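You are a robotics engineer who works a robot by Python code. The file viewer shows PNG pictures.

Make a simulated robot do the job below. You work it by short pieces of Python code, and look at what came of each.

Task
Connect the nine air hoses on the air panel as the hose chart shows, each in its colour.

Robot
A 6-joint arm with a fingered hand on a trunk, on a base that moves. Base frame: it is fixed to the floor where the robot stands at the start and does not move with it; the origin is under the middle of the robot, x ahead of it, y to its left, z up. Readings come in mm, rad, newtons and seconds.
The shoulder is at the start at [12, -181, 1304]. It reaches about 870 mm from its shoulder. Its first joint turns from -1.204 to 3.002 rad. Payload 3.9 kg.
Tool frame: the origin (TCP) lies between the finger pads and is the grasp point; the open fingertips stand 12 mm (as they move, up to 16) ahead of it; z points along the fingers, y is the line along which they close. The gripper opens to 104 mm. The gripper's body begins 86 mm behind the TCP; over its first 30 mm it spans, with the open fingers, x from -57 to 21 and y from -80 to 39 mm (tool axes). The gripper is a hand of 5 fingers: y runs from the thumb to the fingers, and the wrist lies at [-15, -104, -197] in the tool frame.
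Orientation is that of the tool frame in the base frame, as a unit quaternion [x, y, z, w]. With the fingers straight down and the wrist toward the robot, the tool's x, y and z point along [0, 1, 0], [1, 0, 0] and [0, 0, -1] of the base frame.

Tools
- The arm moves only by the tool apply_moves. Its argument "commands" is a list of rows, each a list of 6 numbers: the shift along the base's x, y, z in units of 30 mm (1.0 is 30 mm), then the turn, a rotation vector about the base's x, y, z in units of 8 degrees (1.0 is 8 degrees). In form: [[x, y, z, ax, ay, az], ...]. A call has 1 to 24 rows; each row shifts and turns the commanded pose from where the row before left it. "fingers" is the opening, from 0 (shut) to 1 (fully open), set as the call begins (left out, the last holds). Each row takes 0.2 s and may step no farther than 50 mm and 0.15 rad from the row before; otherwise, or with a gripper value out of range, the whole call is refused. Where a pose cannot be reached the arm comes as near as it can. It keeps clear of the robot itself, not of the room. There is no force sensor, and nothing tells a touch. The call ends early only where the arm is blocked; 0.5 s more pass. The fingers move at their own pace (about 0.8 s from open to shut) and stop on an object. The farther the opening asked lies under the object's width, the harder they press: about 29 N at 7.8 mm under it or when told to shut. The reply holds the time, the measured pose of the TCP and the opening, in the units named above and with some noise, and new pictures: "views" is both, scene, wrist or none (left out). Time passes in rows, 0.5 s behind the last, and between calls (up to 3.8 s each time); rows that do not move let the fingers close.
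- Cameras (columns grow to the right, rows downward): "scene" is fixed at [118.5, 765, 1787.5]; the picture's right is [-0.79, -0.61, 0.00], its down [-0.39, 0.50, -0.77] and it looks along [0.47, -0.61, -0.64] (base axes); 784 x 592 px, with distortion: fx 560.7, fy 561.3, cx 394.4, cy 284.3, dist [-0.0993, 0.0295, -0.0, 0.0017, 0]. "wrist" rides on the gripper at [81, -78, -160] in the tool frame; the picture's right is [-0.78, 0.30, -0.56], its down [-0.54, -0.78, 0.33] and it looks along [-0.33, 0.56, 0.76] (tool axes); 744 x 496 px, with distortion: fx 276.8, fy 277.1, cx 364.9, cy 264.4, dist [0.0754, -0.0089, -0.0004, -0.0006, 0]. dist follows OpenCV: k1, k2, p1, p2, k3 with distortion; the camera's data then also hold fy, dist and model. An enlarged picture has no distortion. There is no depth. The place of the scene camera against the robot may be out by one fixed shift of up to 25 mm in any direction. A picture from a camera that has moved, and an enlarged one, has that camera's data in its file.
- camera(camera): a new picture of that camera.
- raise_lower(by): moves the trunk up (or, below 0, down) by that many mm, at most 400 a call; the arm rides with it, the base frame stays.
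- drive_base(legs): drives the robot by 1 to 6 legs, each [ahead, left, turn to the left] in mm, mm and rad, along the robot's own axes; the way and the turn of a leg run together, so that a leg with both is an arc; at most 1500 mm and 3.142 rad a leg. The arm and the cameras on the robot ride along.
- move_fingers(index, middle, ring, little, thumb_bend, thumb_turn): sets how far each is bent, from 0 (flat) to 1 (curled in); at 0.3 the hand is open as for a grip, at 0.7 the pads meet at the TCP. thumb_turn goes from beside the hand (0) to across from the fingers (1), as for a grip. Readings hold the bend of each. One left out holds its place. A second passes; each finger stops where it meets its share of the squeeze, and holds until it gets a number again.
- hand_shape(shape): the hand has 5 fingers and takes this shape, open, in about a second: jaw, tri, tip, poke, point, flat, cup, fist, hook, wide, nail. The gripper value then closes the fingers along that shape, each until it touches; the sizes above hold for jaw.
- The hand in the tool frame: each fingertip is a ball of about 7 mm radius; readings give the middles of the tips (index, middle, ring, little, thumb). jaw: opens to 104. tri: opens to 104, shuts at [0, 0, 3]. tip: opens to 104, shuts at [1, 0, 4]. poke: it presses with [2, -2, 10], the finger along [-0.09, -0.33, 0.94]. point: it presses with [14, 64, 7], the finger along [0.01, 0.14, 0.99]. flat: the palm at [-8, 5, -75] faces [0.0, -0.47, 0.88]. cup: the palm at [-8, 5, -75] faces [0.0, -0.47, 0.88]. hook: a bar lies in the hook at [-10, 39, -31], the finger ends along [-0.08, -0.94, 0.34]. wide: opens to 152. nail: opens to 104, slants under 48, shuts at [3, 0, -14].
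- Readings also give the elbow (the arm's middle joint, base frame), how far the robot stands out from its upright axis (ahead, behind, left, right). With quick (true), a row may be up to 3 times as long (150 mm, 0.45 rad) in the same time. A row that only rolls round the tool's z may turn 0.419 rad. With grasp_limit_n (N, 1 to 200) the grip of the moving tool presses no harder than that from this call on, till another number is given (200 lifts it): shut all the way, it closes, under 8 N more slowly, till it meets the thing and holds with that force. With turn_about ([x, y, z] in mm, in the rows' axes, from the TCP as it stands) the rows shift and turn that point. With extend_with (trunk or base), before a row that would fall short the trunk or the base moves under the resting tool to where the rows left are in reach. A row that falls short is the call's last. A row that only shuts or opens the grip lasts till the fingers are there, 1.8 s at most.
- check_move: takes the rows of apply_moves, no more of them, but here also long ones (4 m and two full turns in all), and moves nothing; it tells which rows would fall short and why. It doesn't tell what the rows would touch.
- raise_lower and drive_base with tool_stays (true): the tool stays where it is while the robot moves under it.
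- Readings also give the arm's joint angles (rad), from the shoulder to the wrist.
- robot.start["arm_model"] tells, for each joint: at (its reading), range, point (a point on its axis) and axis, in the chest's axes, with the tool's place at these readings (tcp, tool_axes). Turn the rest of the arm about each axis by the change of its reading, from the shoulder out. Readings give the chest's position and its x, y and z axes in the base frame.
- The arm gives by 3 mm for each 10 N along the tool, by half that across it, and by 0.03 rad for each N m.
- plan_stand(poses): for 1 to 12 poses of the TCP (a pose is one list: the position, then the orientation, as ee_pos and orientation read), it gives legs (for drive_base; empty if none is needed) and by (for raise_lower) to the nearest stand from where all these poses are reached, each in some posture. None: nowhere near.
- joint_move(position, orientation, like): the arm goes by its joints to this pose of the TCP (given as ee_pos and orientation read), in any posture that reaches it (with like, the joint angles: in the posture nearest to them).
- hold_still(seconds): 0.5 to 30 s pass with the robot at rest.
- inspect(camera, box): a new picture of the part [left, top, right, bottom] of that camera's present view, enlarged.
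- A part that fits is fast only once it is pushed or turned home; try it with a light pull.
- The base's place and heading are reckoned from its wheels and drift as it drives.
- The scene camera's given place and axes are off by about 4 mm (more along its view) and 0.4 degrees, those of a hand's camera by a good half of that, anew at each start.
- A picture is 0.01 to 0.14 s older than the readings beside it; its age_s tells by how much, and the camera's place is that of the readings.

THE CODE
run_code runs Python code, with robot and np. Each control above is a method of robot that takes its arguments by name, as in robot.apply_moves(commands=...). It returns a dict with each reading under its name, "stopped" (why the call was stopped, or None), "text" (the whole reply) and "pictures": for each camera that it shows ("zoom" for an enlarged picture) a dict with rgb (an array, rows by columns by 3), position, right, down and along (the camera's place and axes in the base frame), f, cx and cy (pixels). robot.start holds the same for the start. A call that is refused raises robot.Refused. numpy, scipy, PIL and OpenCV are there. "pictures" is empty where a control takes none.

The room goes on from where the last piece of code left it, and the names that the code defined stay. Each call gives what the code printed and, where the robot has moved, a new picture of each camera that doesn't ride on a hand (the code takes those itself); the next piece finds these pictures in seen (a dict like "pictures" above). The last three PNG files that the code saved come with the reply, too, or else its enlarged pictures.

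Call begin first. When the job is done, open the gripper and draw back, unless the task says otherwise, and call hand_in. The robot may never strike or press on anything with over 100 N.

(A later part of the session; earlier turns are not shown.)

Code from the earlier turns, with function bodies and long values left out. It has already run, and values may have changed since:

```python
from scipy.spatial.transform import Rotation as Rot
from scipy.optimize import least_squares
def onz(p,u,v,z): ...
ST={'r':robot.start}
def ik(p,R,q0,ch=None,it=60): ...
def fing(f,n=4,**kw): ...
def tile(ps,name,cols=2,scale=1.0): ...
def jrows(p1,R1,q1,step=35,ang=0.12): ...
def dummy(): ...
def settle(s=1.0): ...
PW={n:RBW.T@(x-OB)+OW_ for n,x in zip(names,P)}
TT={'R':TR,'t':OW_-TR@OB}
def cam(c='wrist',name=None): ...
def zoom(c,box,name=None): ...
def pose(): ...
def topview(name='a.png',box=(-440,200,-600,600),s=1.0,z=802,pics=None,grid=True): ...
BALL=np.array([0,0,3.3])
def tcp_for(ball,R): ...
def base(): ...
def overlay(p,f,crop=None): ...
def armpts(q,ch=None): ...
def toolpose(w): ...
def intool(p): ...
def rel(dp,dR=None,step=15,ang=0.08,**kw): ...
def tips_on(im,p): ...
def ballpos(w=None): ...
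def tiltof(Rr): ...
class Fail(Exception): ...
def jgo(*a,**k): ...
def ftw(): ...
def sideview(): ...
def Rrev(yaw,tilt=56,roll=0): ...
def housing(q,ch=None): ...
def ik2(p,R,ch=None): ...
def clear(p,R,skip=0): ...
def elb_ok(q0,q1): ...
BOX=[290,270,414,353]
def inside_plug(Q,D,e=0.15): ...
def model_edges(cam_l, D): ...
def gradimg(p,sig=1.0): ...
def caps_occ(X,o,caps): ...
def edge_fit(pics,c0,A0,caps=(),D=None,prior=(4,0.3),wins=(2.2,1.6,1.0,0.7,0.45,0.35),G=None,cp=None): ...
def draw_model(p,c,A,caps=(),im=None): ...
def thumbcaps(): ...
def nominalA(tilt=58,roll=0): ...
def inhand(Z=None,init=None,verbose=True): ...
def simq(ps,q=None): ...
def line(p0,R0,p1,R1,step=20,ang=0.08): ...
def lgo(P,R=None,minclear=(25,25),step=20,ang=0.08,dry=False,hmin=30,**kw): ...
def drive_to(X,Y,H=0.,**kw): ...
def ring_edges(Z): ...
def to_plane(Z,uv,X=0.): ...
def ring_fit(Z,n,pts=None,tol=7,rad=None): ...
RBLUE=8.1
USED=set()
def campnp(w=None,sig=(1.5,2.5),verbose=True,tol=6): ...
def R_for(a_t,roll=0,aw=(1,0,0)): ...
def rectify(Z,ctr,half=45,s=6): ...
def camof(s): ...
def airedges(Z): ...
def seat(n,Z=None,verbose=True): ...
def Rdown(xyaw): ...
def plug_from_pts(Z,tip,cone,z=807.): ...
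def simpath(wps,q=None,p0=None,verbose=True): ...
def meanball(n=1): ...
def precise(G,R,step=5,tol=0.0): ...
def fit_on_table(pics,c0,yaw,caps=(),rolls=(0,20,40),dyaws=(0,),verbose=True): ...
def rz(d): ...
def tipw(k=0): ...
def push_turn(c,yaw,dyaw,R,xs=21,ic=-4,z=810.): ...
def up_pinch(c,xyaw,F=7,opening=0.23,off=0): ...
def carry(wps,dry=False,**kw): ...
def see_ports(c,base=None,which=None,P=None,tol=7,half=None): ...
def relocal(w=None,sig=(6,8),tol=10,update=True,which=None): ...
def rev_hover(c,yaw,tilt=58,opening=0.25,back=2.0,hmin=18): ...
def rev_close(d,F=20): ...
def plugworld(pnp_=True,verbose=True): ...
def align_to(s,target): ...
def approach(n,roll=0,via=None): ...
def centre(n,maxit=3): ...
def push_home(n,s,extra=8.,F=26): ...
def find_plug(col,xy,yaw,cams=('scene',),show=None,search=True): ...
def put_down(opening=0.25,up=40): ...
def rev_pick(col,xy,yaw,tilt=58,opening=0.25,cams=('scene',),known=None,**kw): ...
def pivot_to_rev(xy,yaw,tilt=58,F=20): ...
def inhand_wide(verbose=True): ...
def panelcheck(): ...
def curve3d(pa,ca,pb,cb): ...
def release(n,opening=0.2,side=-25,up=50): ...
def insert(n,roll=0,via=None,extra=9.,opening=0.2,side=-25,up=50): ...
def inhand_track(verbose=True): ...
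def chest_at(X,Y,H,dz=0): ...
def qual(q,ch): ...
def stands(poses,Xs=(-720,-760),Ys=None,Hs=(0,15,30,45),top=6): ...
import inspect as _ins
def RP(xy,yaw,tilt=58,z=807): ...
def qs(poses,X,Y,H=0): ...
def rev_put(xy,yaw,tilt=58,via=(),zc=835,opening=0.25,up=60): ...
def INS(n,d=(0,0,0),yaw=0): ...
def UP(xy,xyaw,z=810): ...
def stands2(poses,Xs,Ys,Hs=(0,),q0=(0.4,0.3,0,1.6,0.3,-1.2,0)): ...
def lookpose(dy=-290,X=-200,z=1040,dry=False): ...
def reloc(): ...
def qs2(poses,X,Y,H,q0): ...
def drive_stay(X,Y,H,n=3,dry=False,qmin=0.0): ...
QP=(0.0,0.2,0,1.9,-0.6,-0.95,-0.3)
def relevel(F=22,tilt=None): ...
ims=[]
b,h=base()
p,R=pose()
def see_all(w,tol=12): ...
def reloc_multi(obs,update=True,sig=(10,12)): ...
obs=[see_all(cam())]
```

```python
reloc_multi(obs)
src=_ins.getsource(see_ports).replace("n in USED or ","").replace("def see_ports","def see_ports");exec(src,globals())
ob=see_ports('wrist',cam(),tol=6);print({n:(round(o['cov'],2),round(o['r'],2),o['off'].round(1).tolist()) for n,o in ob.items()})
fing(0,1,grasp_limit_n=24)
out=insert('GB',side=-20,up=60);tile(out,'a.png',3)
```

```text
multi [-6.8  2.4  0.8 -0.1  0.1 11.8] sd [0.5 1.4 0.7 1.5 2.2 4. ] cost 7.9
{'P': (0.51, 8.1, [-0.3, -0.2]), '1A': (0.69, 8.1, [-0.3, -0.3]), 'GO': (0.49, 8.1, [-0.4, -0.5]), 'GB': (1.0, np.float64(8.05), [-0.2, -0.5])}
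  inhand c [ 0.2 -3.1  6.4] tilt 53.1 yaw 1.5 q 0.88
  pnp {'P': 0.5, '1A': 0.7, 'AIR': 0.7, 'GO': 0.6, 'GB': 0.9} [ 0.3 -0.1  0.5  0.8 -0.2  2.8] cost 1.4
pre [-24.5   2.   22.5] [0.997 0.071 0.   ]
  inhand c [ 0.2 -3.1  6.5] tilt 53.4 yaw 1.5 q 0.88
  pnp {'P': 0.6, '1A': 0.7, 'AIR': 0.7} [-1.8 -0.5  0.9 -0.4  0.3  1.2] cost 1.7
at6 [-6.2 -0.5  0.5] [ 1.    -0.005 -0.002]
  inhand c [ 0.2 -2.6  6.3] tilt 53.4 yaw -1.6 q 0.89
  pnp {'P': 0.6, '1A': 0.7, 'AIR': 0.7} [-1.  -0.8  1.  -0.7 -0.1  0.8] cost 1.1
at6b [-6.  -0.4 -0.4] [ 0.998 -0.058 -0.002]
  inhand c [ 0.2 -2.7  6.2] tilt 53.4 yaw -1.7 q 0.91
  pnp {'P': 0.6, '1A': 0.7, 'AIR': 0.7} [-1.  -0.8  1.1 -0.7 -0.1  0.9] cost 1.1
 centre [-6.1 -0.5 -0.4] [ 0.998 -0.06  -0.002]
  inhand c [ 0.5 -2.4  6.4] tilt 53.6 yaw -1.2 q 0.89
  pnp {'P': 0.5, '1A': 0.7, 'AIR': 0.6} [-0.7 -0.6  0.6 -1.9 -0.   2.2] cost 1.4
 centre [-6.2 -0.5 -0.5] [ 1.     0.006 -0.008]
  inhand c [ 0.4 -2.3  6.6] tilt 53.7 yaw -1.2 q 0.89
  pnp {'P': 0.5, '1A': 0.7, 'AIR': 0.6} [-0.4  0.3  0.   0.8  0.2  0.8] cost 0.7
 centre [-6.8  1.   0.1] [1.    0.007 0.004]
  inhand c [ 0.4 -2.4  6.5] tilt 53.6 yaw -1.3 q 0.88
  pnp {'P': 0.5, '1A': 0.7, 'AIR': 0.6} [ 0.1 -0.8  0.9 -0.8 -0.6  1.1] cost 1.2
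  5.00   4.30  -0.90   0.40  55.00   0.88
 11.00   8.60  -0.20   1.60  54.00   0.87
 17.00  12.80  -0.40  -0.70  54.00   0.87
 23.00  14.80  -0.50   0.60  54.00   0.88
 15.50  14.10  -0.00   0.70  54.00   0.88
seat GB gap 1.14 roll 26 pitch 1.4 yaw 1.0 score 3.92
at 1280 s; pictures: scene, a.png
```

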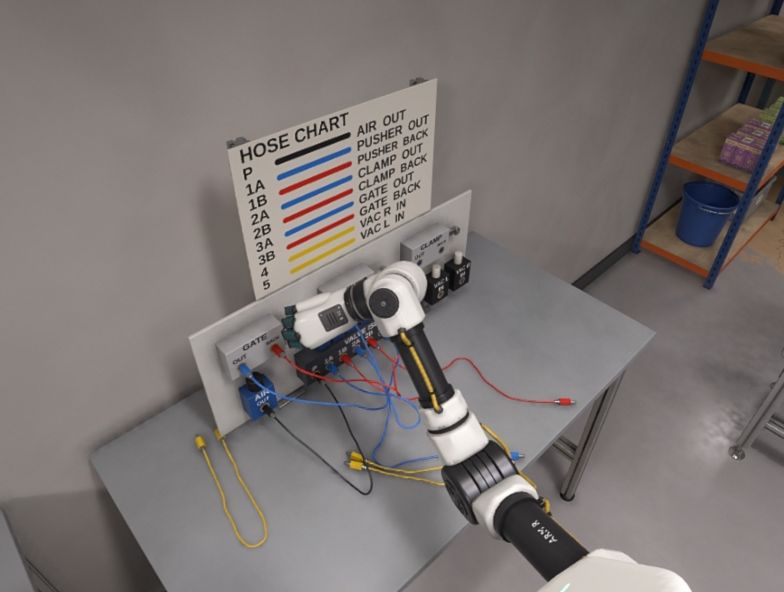

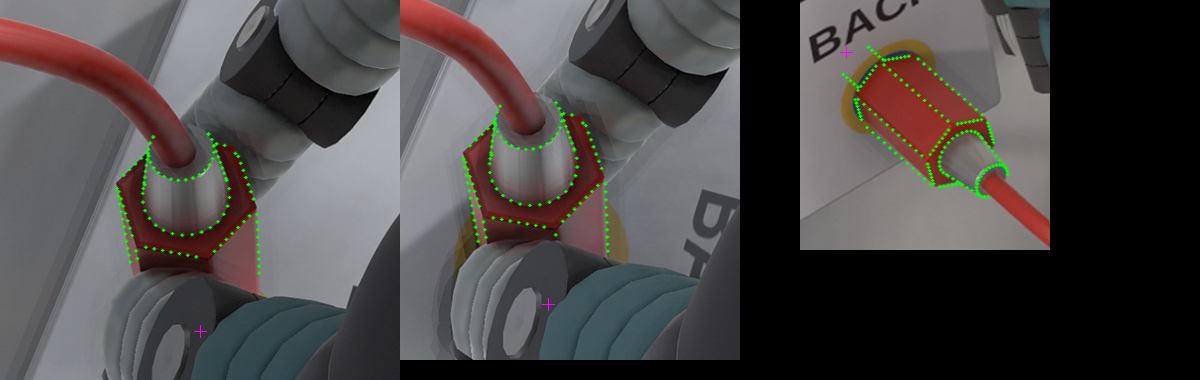

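```python
p,R=pose();lgo(p+[-60,0,50],R);lookpose(z=1110,X=-220)
drive_to(-760,0,0);settle(0.5)
Z=zoom('scene',[200,270,520,510],'b.png');topview('a.png')
for n in ('GB','PB','GO','3B'): seat(n)
```

```text
base (array([-762.95 ,    0.414,   -0.   ]), np.float64(0.3489503897216022)) None
seat GB gap -0.06 roll 26 pitch -1.0 yaw 2.2 score 4.10
seat PB gap 0.18 roll 28 pitch -0.9 yaw 1.6 score 3.66
seat GO gap 0.13 roll 28 pitch -1.5 yaw 0.7 score 3.71
seat 3B gap 1.22 roll 23 pitch 0.3 yaw 0.2 score 3.25
at 1288 s; pictures: scene, b.png, a.png
```

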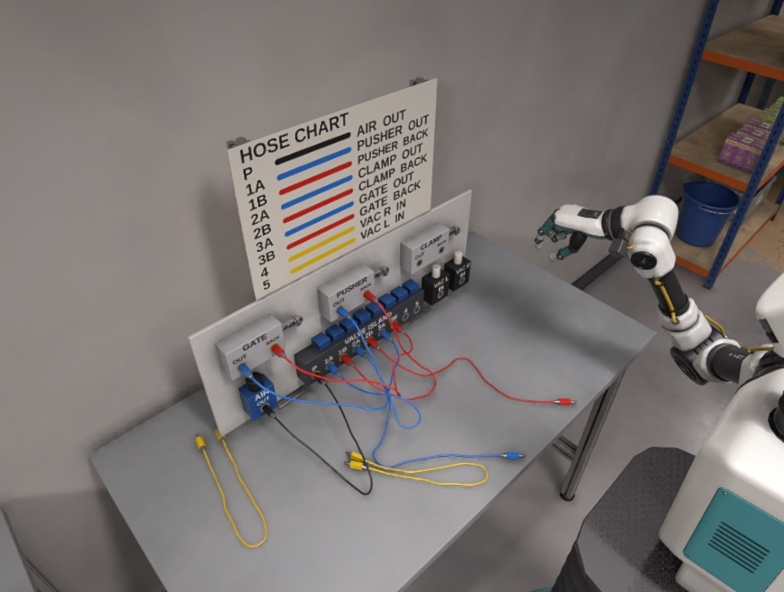

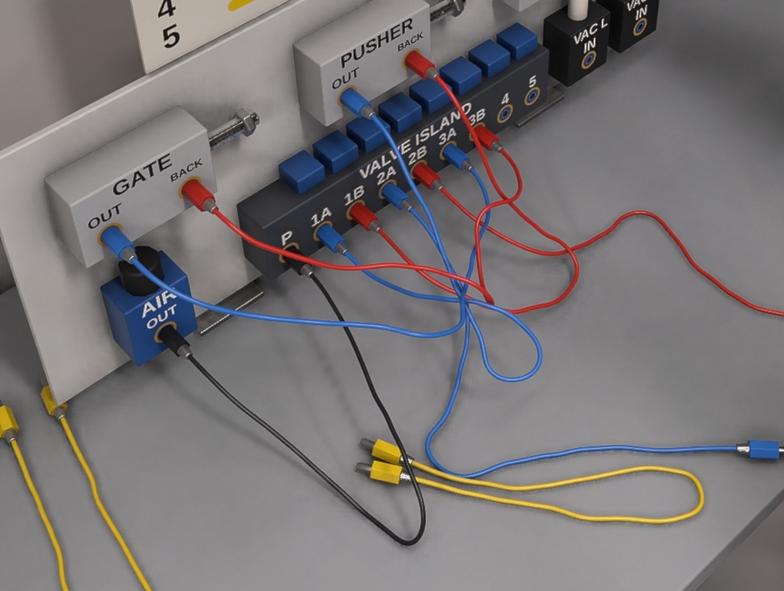

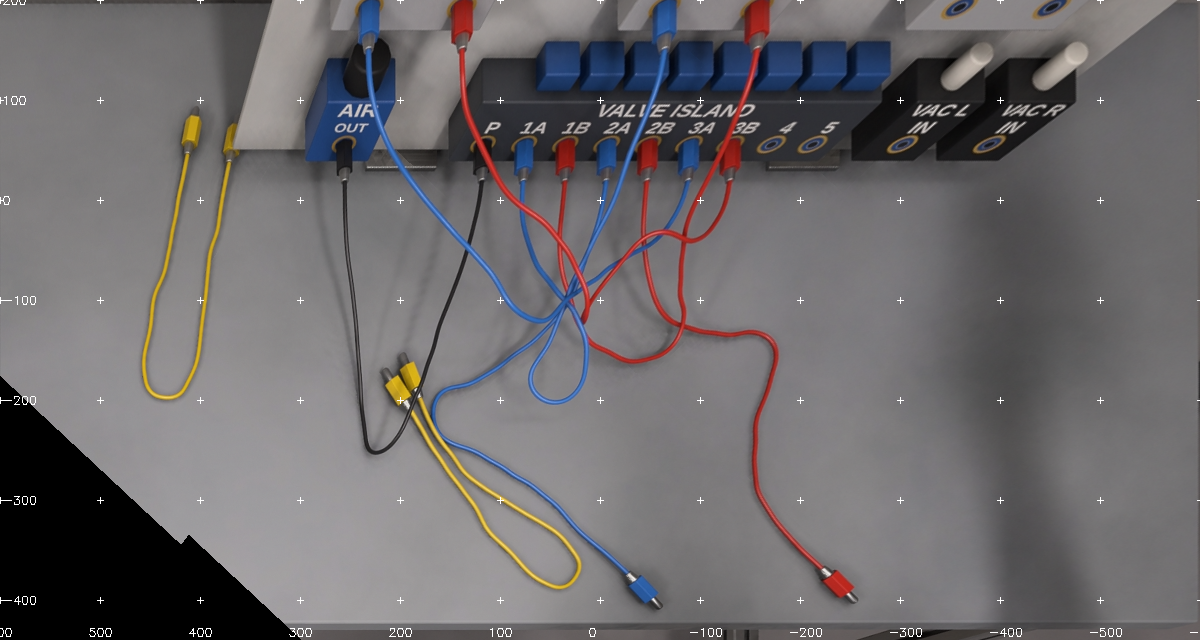

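```python
topview('a.png',box=(-440,-140,-100,300),s=3);
PS=[UP((-358,52),90),UP((-385,130),95),UP((-392,250),110),UP((-392,370),130),UP((-392,480),140)]
o=stands2(PS,Xs=(-780,-830,-880,-930),Ys=range(300,740,40),Hs=(0,))
```

```text
(0.23, -880, 660, 0, [0.17, 0.14, 0.98, 0.62, -1.69, -0.65], [0.61, 0.92, 1.91, 1.03, -1.05, -0.2])
(0.16, -880, 620, 0, [0.17, -0.02, 1.22, 0.47, -1.72, -0.69], [0.46, 0.88, 1.92, 0.94, -1.07, -0.07])
(0.16, -930, 620, 0, [0.38, -0.02, 0.89, 0.47, -1.66, -0.72], [0.76, 0.71, 1.71, 0.81, -1.11, -0.23])
(0.06, -880, 700, 0, [0.19, 0.29, 0.51, 0.76, -1.63, -0.8], [0.94, 0.93, 1.89, 1.1, -1.06, -0.31])
at 1288 s; pictures: a.png
```

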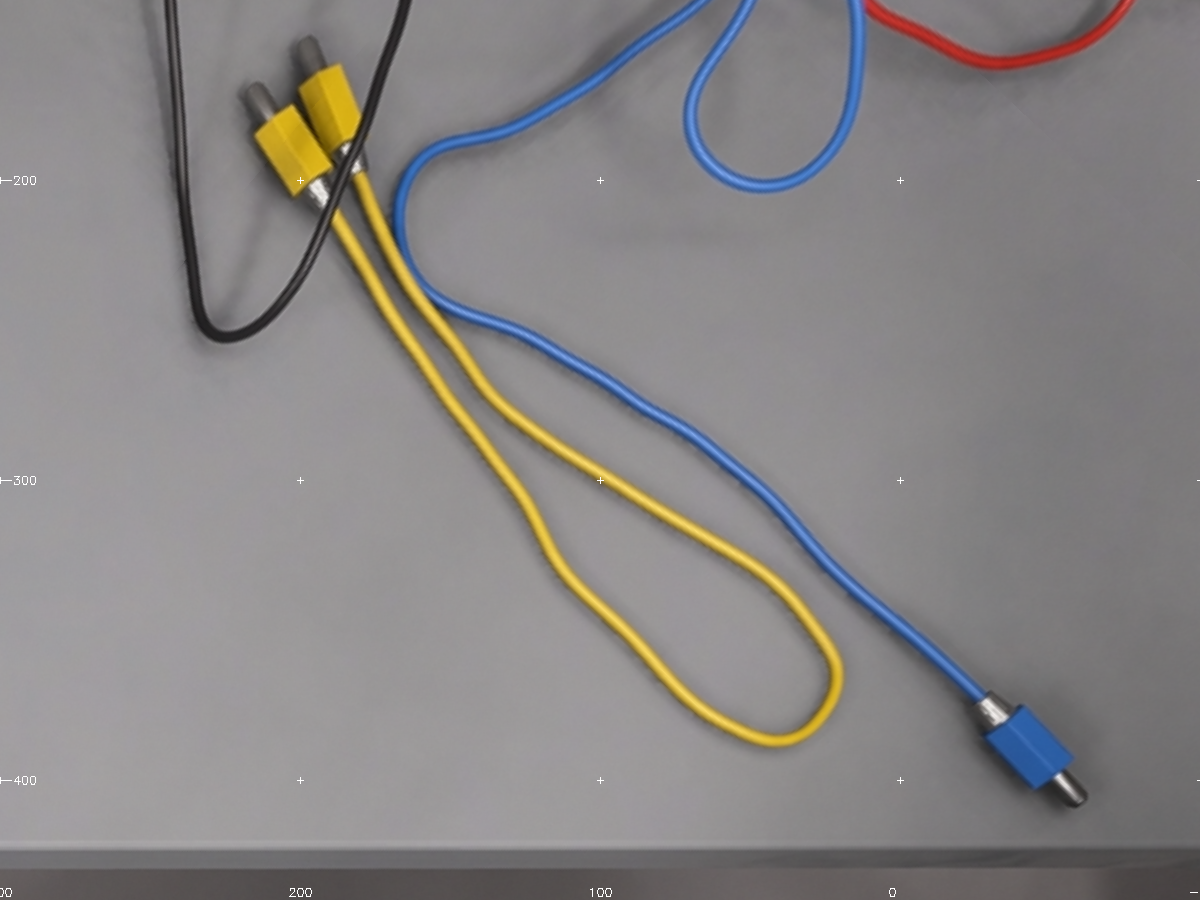

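```python
drive_to(-875,650,0);reloc()
P,R=UP((-352,58),100,900);q1,ok=ik(P,R,np.array([0.5,0.9,0,1.2,1.0,-1.1,-0.5]),it=40);print(ok,q1.round(2))
rows,ps=jrows(P,R,q1,35,0.12);print(np.array([p for p,_ in ps])[::3].round())
jgo(P,R,q1,fingers=0.05);settle(0.5);print(ST['r']['fingertips'],ST['r']['width'])
w=cam('wrist','w.png')
```

```text
base (array([-872.484,  663.829,   -0.   ]), np.float64(-0.22400740540922157)) None
too few ports ['GO']
too few ports ['GO']
(array([-872.484,  663.829,   -0.   ]), np.float64(-0.22400740540922157))
True [ 0.74  0.91  0.    1.04  1.07 -1.33 -0.6 ]
[[-352.  373. 1111.]
 [-313.  295. 1058.]
 [-301.  211. 1004.]
 [-316.  128.  950.]
 [-352.   58.  903.]]
[[1.0, 10.2, 4.1], [-9.4, -3.8, -46.6], [-24.9, -6.6, -55.2], [-35.7, -7.1, -61.9], [-0.1, -10.9, 2.7]] 4.6
at 1297 s; pictures: scene, w.png
```

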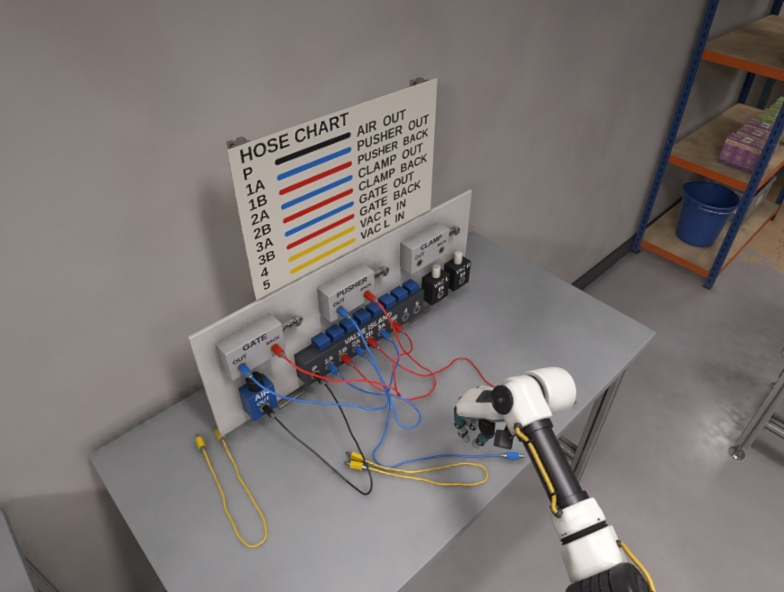

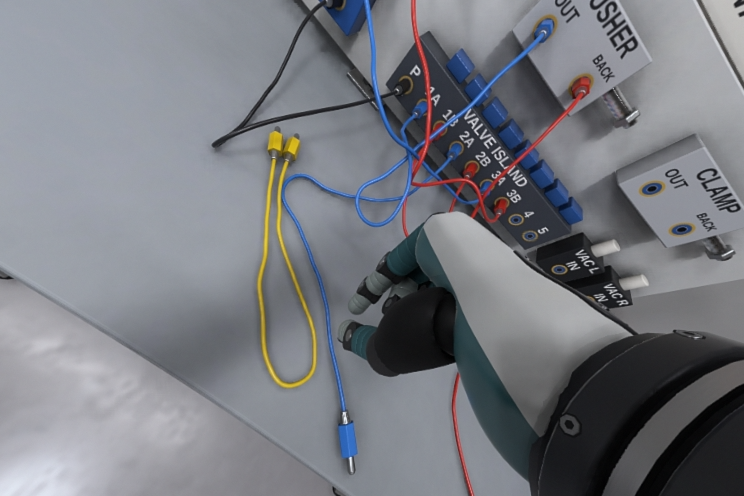

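```python
reloc()
def slide(xy,xyaw,z=806.5,n=1):
    for k in range(n):
        b=meanball();p,R=pose();h0=np.degrees(np.arctan2(R[1,0],R[0,0]))%360;f=1/(n-k)
        G=np.r_[b[:2]+(np.array(xy)-b[:2])*f,z];R1=Rdown(h0+(xyaw-h0)*f);d=(p+R@BALL)-b
        carry([(tcp_for(G+d,R1),R1)],step=12)
    return meanball()
R=Rdown(100);precise([-352,58,820],R,step=10);settle(0.5);rel(np.array([-352,58,806.5])-meanball(),step=3);print(meanball())
Z1=zoom('wrist',BOX)
print(slide((-380,130),100,n=2));Z2=zoom('wrist',BOX);w=cam('wrist')
tile([Z1['rgb'],Z2['rgb'],w['rgb']],'a.png',3,0.7)
```

```text
relocal ['P', '1A', '1B', '2A', '2B', '3A', '3B', '4', '5', 'PO', 'PB', 'CO'] [  3.  -10.3  -0.    0.8  -1.3  14.9] cost 1.9
relocal ['P', '1A', '1B', '2A', '2B', '3A', '3B', '4', '5', 'PO', 'PB', 'CO', 'CB'] [ 0.2  0.2  0.4  1.  -0.4 -0.5] cost 0.5
(array([-877.001,  647.428,   -0.   ]), np.float64(0.5988781522523938))
[-352.908   56.993  809.211]
[-380.387  129.485  808.52 ]
at 1304 s; pictures: scene, a.png
```

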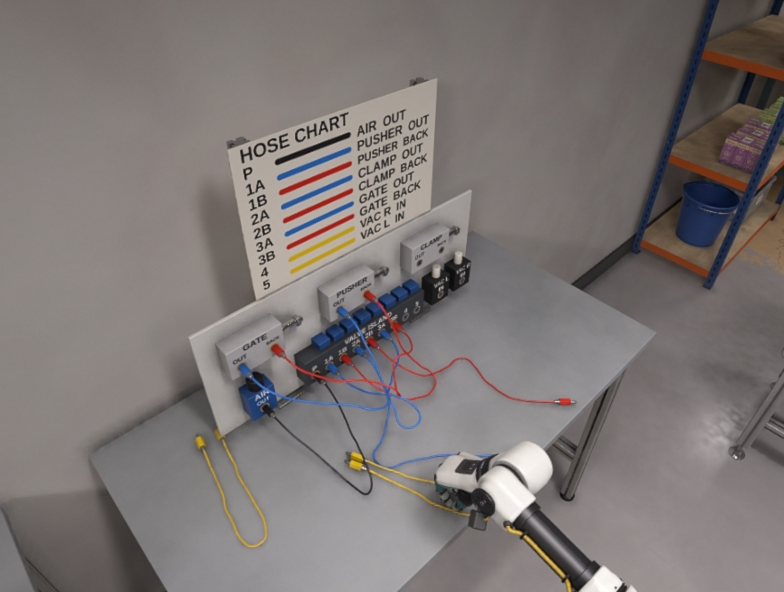

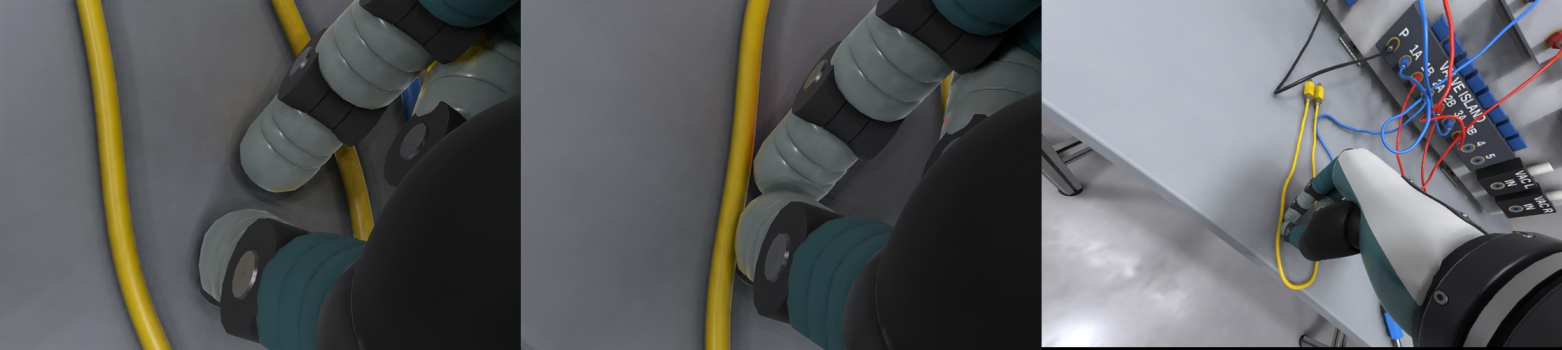

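```python
for i in range(4):
    rel([0,0,2],step=2);settle(0.5);print(meanball().round(1),ST['r']['fingertips'][0],ST['r']['fingertips'][4],ST['r']['width'])
    if meanball()[2]>809.3: break
Z=zoom('wrist',BOX,'a.png')
```

```text
[-380.8  130.9  809.1] [1.2, 10.0, 4.3] [-0.5, -10.9, 3.4] 5.6
[-381.6  130.4  809.7] [1.2, 10.0, 4.3] [1.3, -10.5, 2.9] 5.1
at 1307 s; pictures: scene, a.png
```

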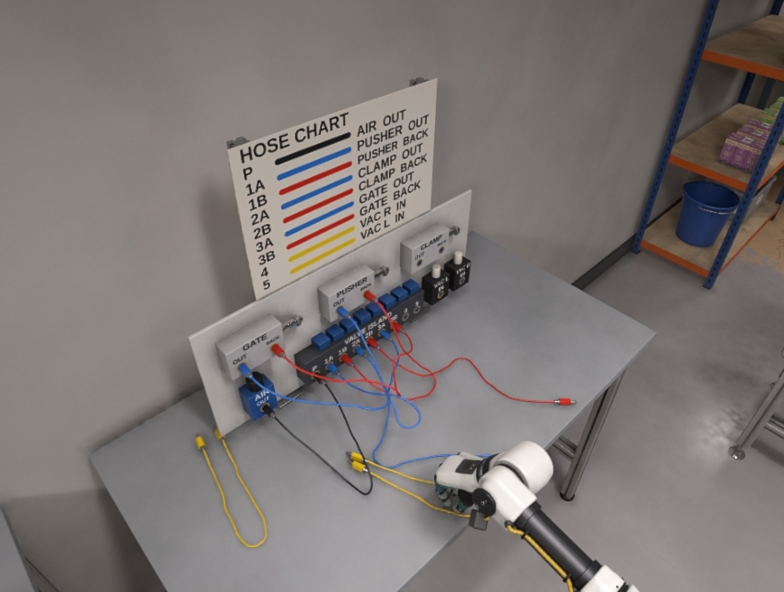

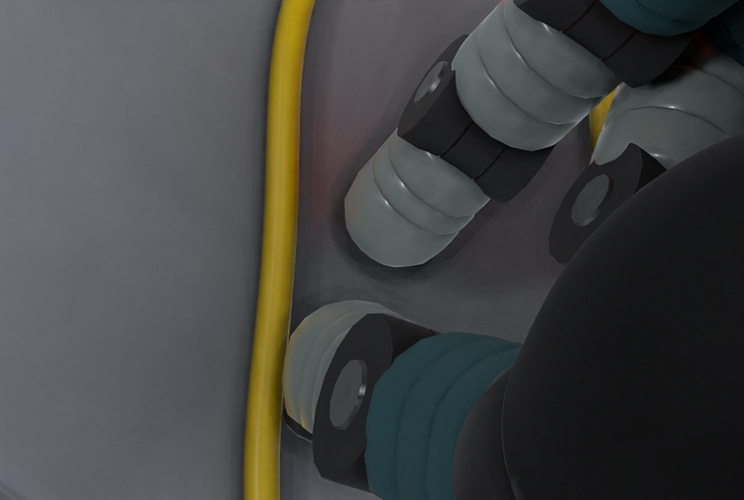

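```python
def slide(xy,xyaw,dz=0):
    b=meanball();p,R=pose();R1=Rdown(xyaw);d=np.r_[np.array(xy)-b[:2],dz]
    carry([(p+R@BALL+d-R1@BALL,R1)],step=12);b=meanball();print(b.round(1));return b
rel([0,0,-1],step=2);ims=[]
for xy,yw in (((-388,210),105),((-390,300),115),((-390,390),130)):
    slide(xy,yw);ims.append(cam('wrist')['rgb'])
tile(ims,'a.png',3,0.7)
```

```text
[-388.1  208.8  808.6]
[-390.7  300.7  809.6]
[-388.6  390.5  809.4]
at 1313 s; pictures: scene, a.png
```

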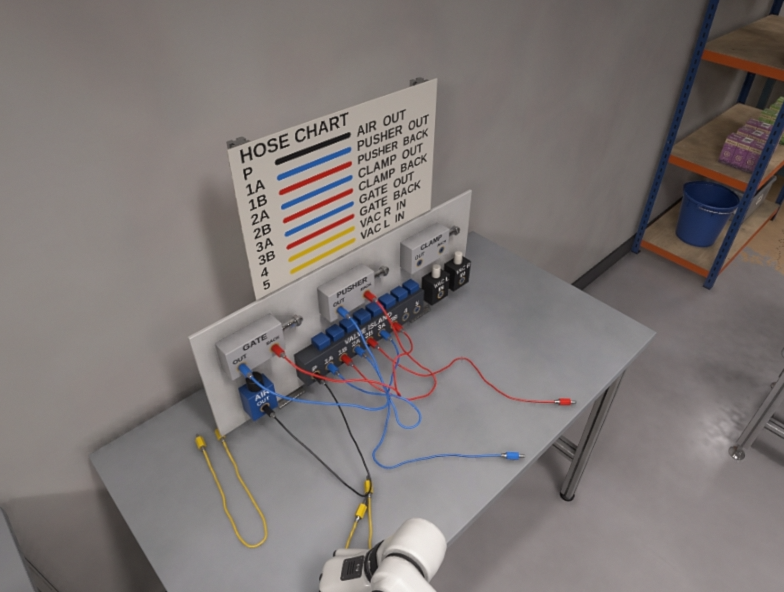

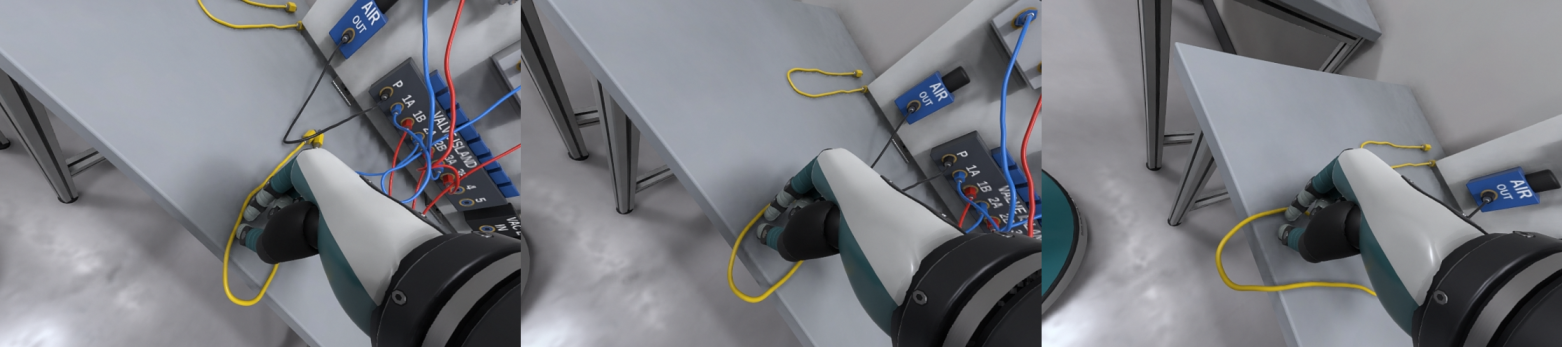

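```python
ims=[]
for xy,yw in (((-365,455),140),((-325,510),155)):
    slide(xy,yw,dz=-0.3);ims.append(cam('wrist')['rgb'])
tile(ims,'a.png',2,0.9)
```

```text
[-365.7  455.9  808.9]
[-326.1  508.2  809.1]
at 1317 s; pictures: scene, a.png
```

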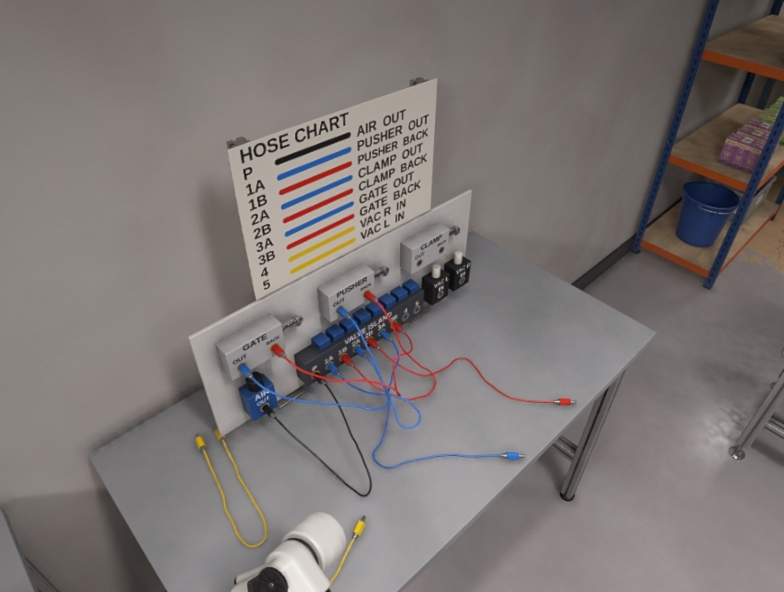

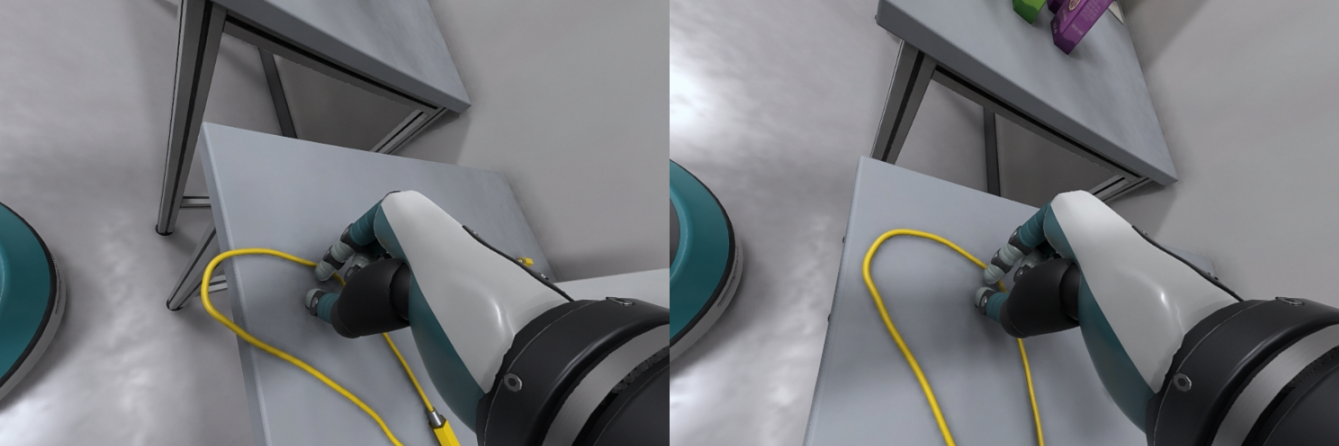

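```python
rel([-8,-5,2],step=5);rel([0,0,60],step=15)
lgo(*UP((-330,330),110,980),fingers=0.25);settle(0.5)
w=cam('wrist','w.png')
topview('a.png',box=(-440,120,0,600),s=1.5);
```

```text
at 1323 s; pictures: scene, w.png, a.png
```

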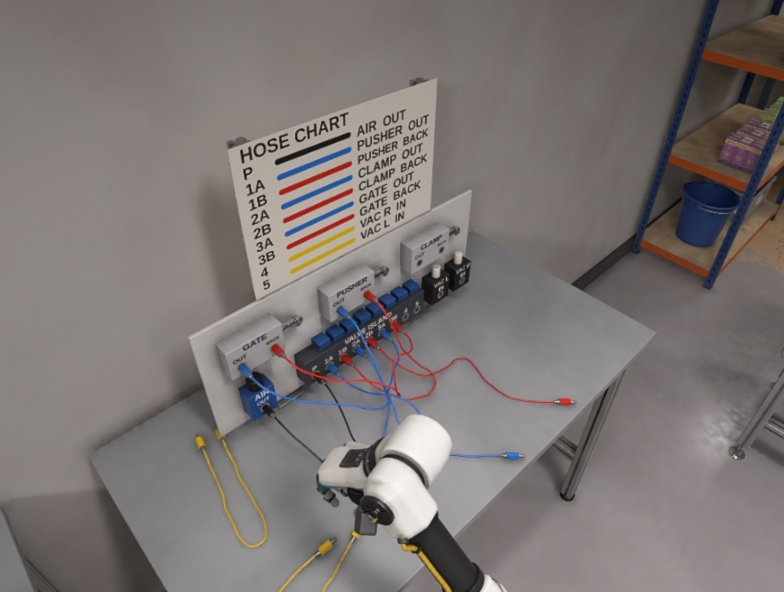

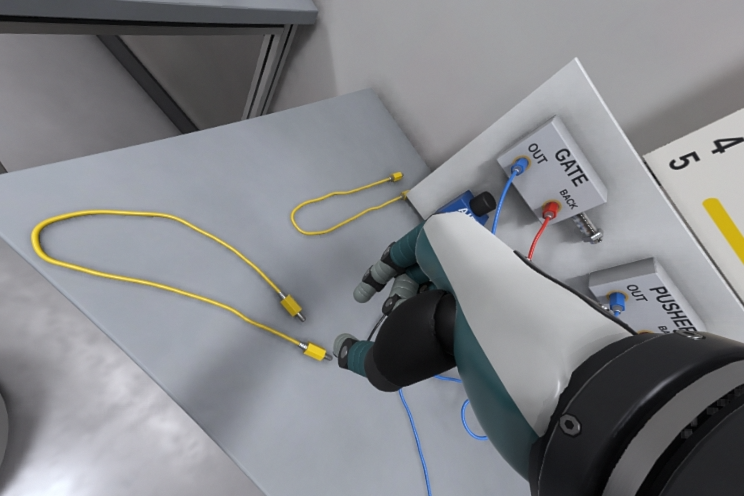

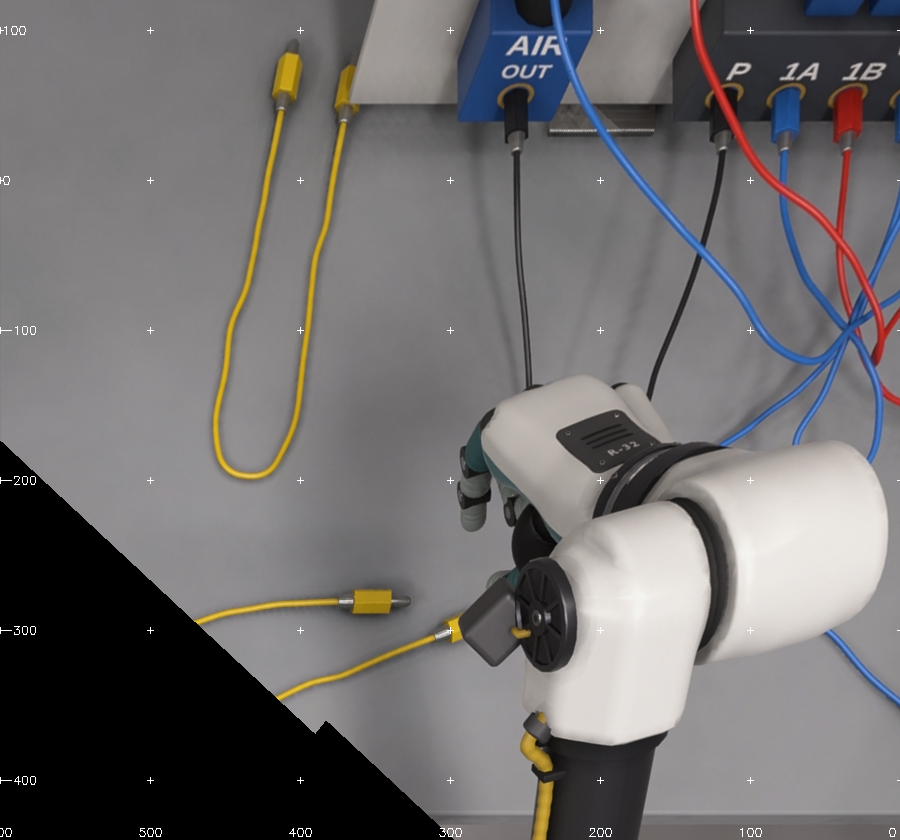

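```python
print('bench top corner',onz(w,317,12,800).round(),'edge',onz(w,0,22,800).round())
ky=find_plug('y',(-297,293),-65,cams=('wrist',));ky1=find_plug('y',(-283,353),-90);print(ky[:2],ky1[:2])
PS=[RP(ky[0],ky[1],56,900),RP(ky[0],ky[1],56),RP((-320,200),-70,56,1000)]
o=stands2(PS,Xs=(-760,-800,-850,-900),Ys=range(500,860,40),Hs=(0,15),q0=QP)
for st in ((-800,700,0),(-850,700,0),(-850,620,15)): qs2(PS,*st,QP)
tile([ky[2],ky1[2]],'a.png',2)
```

```text
bench top corner [189. 773. 800.] edge [-305.  741.  800.]
plug [-297.795  291.171  805.215] yaw -67.8 pitch 1.3 score 137/174
plug [-280.534  352.74   801.126] yaw -90.9 pitch 2.4 score 133/176
(array([-298.554,  291.67 ,  807.197]), np.float64(-67.81682648541958)) (array([-283.169,  354.157,  807.378]), np.float64(-90.8737767717031))
(0.19, -850, 660, 0, [0.18, 0.1, 1.65, -0.48, -1.32, -0.7], [0.34, 0.55, 2.02, -0.02, -0.79, -0.54])
(0.19, -900, 740, 0, [0.35, 0.28, 1.39, -0.31, -1.12, -0.66], [0.49, 0.66, 1.7, 0.13, -0.69, -0.53])
(0.19, -900, 780, 0, [0.36, 0.36, 1.33, -0.21, -1.04, -0.65], [0.49, 0.75, 1.61, 0.23, -0.64, -0.55])
(0.18, -800, 660, 0, [0.03, 0.12, 1.82, -0.47, -1.32, -0.69], [0.14, 0.8, 2.2, 0.06, -0.82, -0.31])

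(-800, 700, 0)
   (True, 0.37, [0.1, 0.33, 2.03, -0.24, -1.1, -0.57], [132.0, 397.0], [-728.0, 415.0, 881.0])
   (True, 0.15, [0.02, 0.26, 1.8, -0.38, -0.8, -0.46], [33.0, 404.0], [-755.0, 437.0, 871.0])
   (False, -0.13, [-0.16, 1.28, 2.14, 0.14, -1.07, 0.16], [211.0, 415.0], [-761.0, 206.0, 1093.0])
(-850, 700, 0)
   (True, 0.44, [0.26, 0.26, 1.86, -0.25, -1.06, -0.64], [136.0, 393.0], [-728.0, 437.0, 884.0])
   (True, 0.18, [0.18, 0.22, 1.63, -0.38, -0.78, -0.51], [36.0, 401.0], [-753.0, 452.0, 874.0])
   (True, 0.42, [0.29, 0.73, 1.97, 0.11, -1.23, -0.47], [226.0, 418.0], [-736.0, 302.0, 959.0])
(-850, 620, 15)
   (True, 0.35, [0.01, 0.46, 2.05, -0.37, -1.23, -0.27], [118.0, 407.0], [-723.0, 318.0, 895.0])
   (True, 0.04, [-0.06, 0.36, 1.81, -0.54, -0.95, -0.13], [22.0, 404.0], [-753.0, 343.0, 881.0])
   (False, -0.13, [-0.19, 1.28, 2.29, 0.21, -1.37, 0.25], [218.0, 398.0], [-688.0, 153.0, 1092.0])
at 1323 s; pictures: a.png
```

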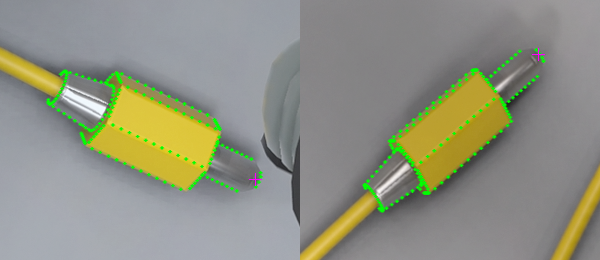

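```python
drive_to(-855,680,0)
lgo(*UP((-330,300),100,960));reloc()
ky=find_plug('y',ky[0],ky[1],cams=('wrist',),search=False);print(ky[:2])
P,R=RP(ky[0],ky[1],56,930);q1,ok=ik(P,R,np.array(QP),it=40)
rows,ps=jrows(P,R,q1,35,0.12);print(np.array([p for p,_ in ps])[::3].round())
jgo(P,R,q1)
out=rev_pick('y',ky[0],ky[1],tilt=56,known=ky);tile(out,'a.png',3)
```

```text
base (array([-852.864,  684.382,   -0.   ]), np.float64(0.5988781522523938)) None
relocal ['AIR', 'GO', 'GB', 'PO'] [ 1.3  1.   0.5 -0.  -0.9 -1.6] cost 0.2
relocal ['AIR', 'GO', 'GB', 'PO'] [-0.1 -0.   0.5  0.2 -1.   0.1] cost 0.2
(array([-851.367,  685.929,   -0.   ]), np.float64(0.5151168945364434))
plug [-296.915  292.656  803.977] yaw -67.9 pitch 1.5 score 139/172
(array([-298.148,  293.392,  807.239]), np.float64(-67.87893839490505))
[[-330.  300.  964.]
 [-299.  294.  936.]
 [-292.  292.  927.]
 [-299.  296.  932.]]
plug [-296.229  291.733  806.955] yaw -67.1 pitch -0.2 score 134/156
 wrist offset [0.182 0.102 0.254]
ball z 807.1 widths 11.1 9.6
inhand c [-1.224 -1.562  7.074] tilt 55.6 yaw -2.6 tip [-15.892  -2.764  28.508] score 95/110
  inhand c [-1.1 -1.3  7. ] tilt 56.1 yaw -1.3 q 0.86
at 1337 s; pictures: scene, a.png
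```

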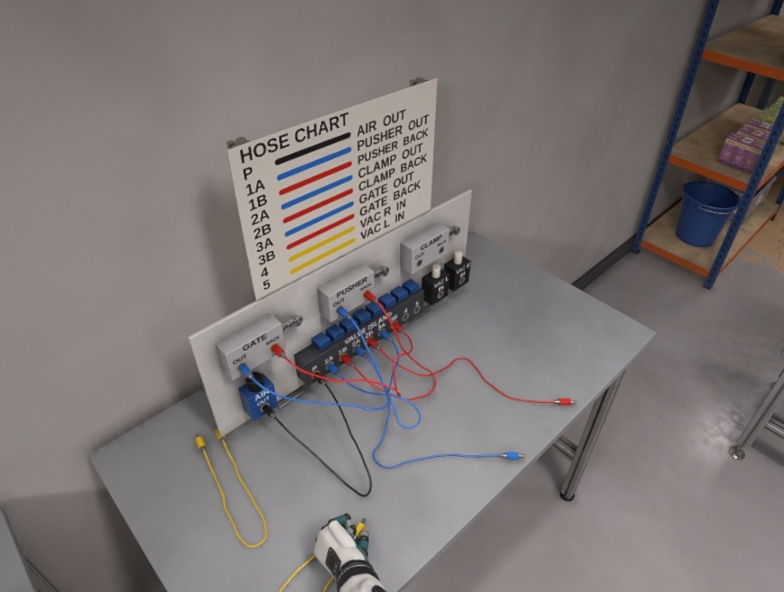

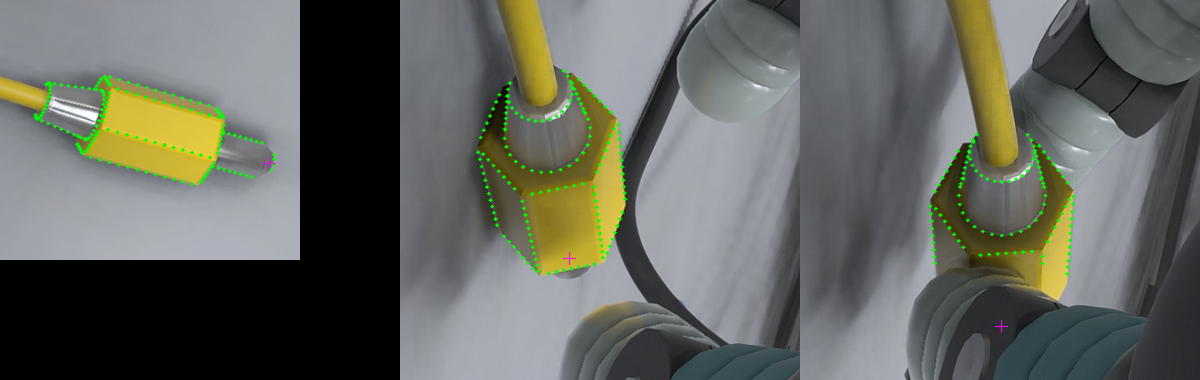

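```python
rel([0,0,30],step=10);carry([RP((-330,270),-70,56,950),RP((-345,240),-70,56,1070)]);inhand_track()
ims=[]
for i in range(3):
    b,h=base();drive_to(b[0],b[1]-130,0);ims.append(zoom('scene',[280,365,580,590])['rgb'])
inhand_track();print(pose()[0]);tile(ims,'a.png',3,0.65)
```

```text
inhand c [-1.7 -1.1  7.1] tilt 53.3 yaw 0.1 q 0.86
base (array([-850.452,  551.878,   -0.   ]), np.float64(0.6297084535626081)) None
base (array([-856.569,  421.515,   -0.   ]), np.float64(0.5724126740495257)) None
base (array([-852.654,  290.43 ,   -0.   ]), np.float64(0.5151168945364434)) None
  inhand c [-2.  -0.7  7.3] tilt 51.4 yaw -1.8 q 0.90
[-345.583 -155.114 1069.7  ]
at 1351 s; pictures: scene, a.png
```

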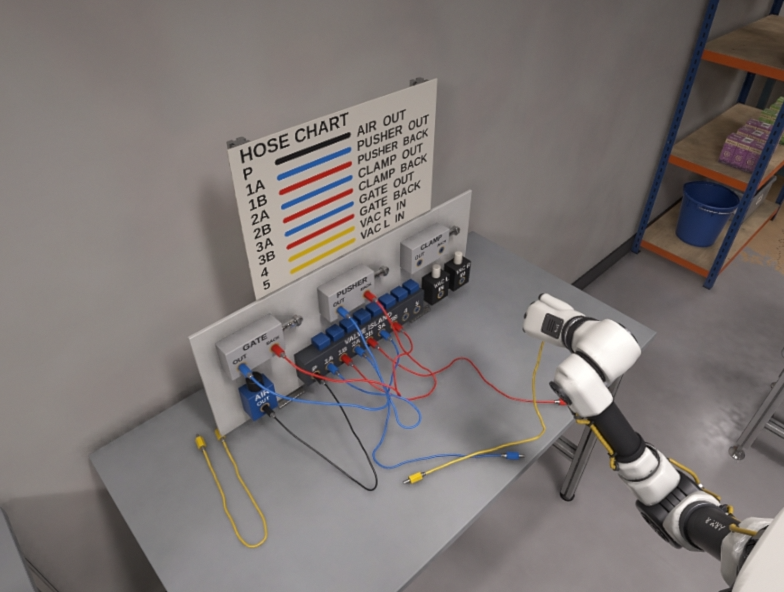

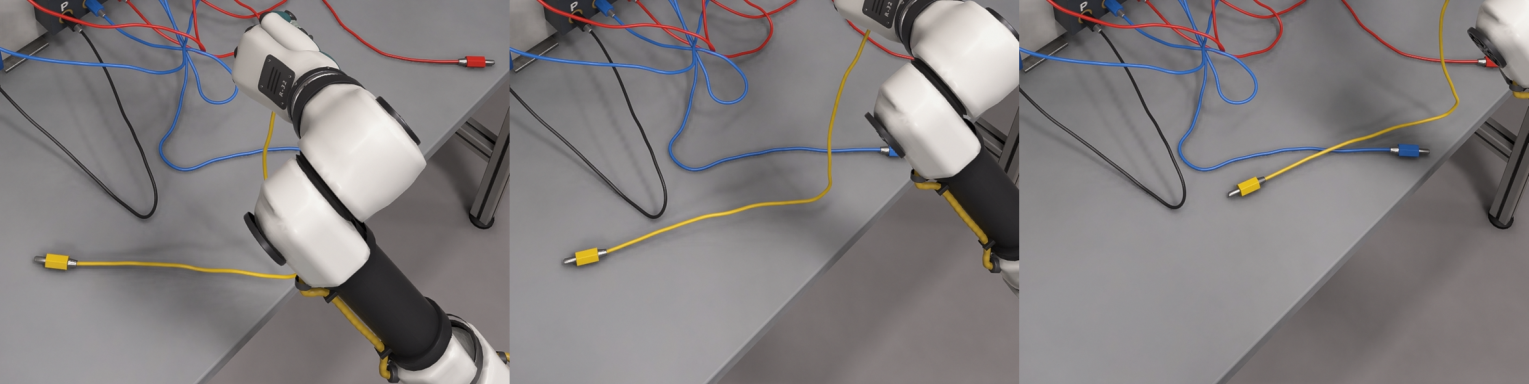

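```python
p,R=pose();lgo(p+[15,0,70],R,step=10)
ims=[]
for i in range(2):
    b,h=base();drive_to(b[0],b[1]-110,0);ims.append(zoom('scene',[350,300,650,525])['rgb'])
inhand_track();print(pose()[0]);tile(ims,'a.png',2,0.8)
```

```text
base (array([-850.816,  175.6  ,   -0.   ]), np.float64(0.6297084535626081)) None
base (array([-853.329,   68.788,   -0.   ]), np.float64(0.457821115023361)) None
  inhand c [-1.7 -0.9  7.4] tilt 50.4 yaw -2.3 q 0.89
[-331.829 -376.957 1140.1  ]
at 1360 s; pictures: scene, a.png
```

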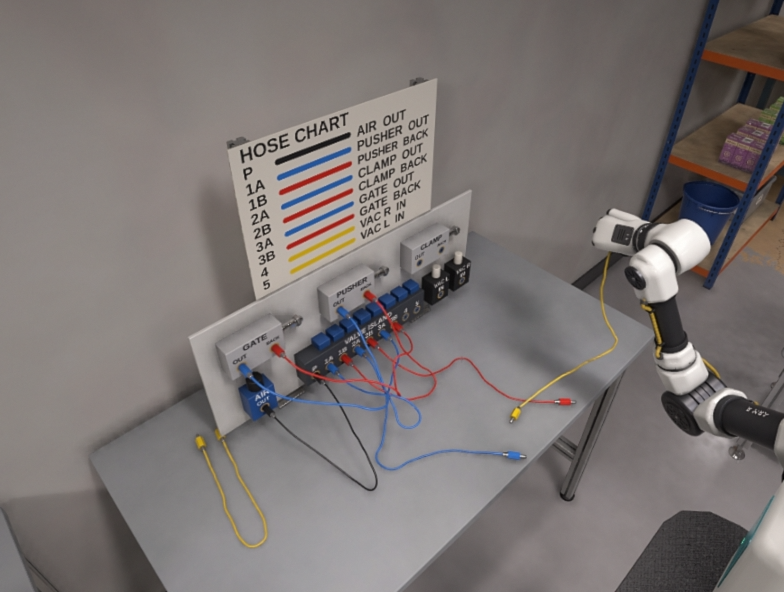

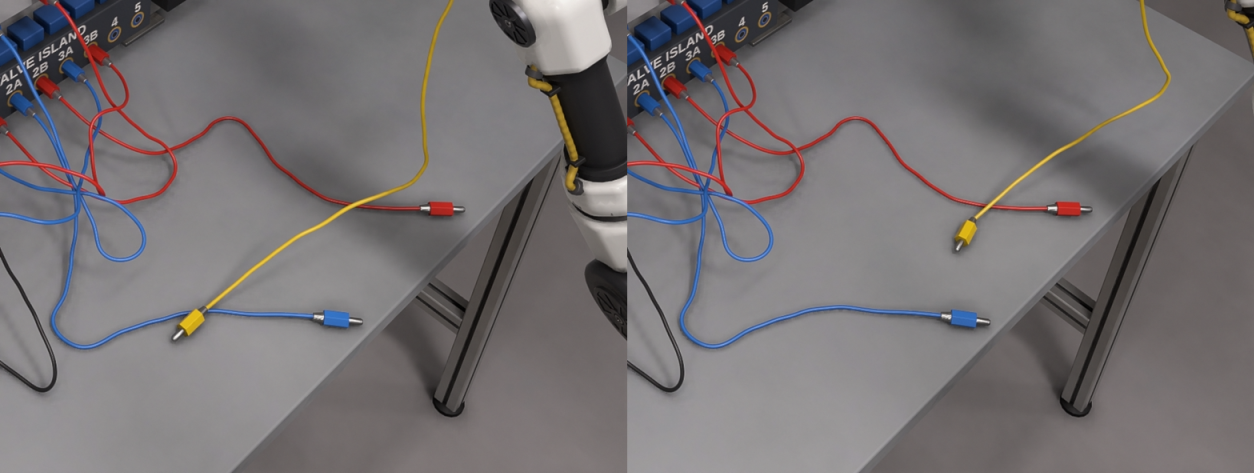

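```python
p,R=pose();lgo(p+[0,0,-80],R,step=12);b,h=base();drive_to(b[0],b[1]-85,0)
p,R=pose();lgo(p+[10,0,-100],R,step=12);b,h=base();drive_to(b[0]+50,b[1]-75,0);print(pose()[0]);inhand_track()
carry([RP((-220,-545),-72,56,860)])
Z=rev_put((-205,-545),-72,56,zc=835,up=70)
lgo(*RP((-230,-480),-50,56,1020))
topview('a.png',box=(-450,100,-600,200),s=1.5);
```

```text
base (array([-851.323,  -18.367,   -0.   ]), np.float64(0.34322955599719623)) None
base (array([-798.857,  -92.936,   -0.   ]), np.float64(0.2286379969710315)) None
[-273.028 -541.362  957.7  ]
  inhand c [-1.8 -1.   7.5] tilt 50.8 yaw -2.7 q 0.89
at 1380 s; pictures: scene, a.png
```

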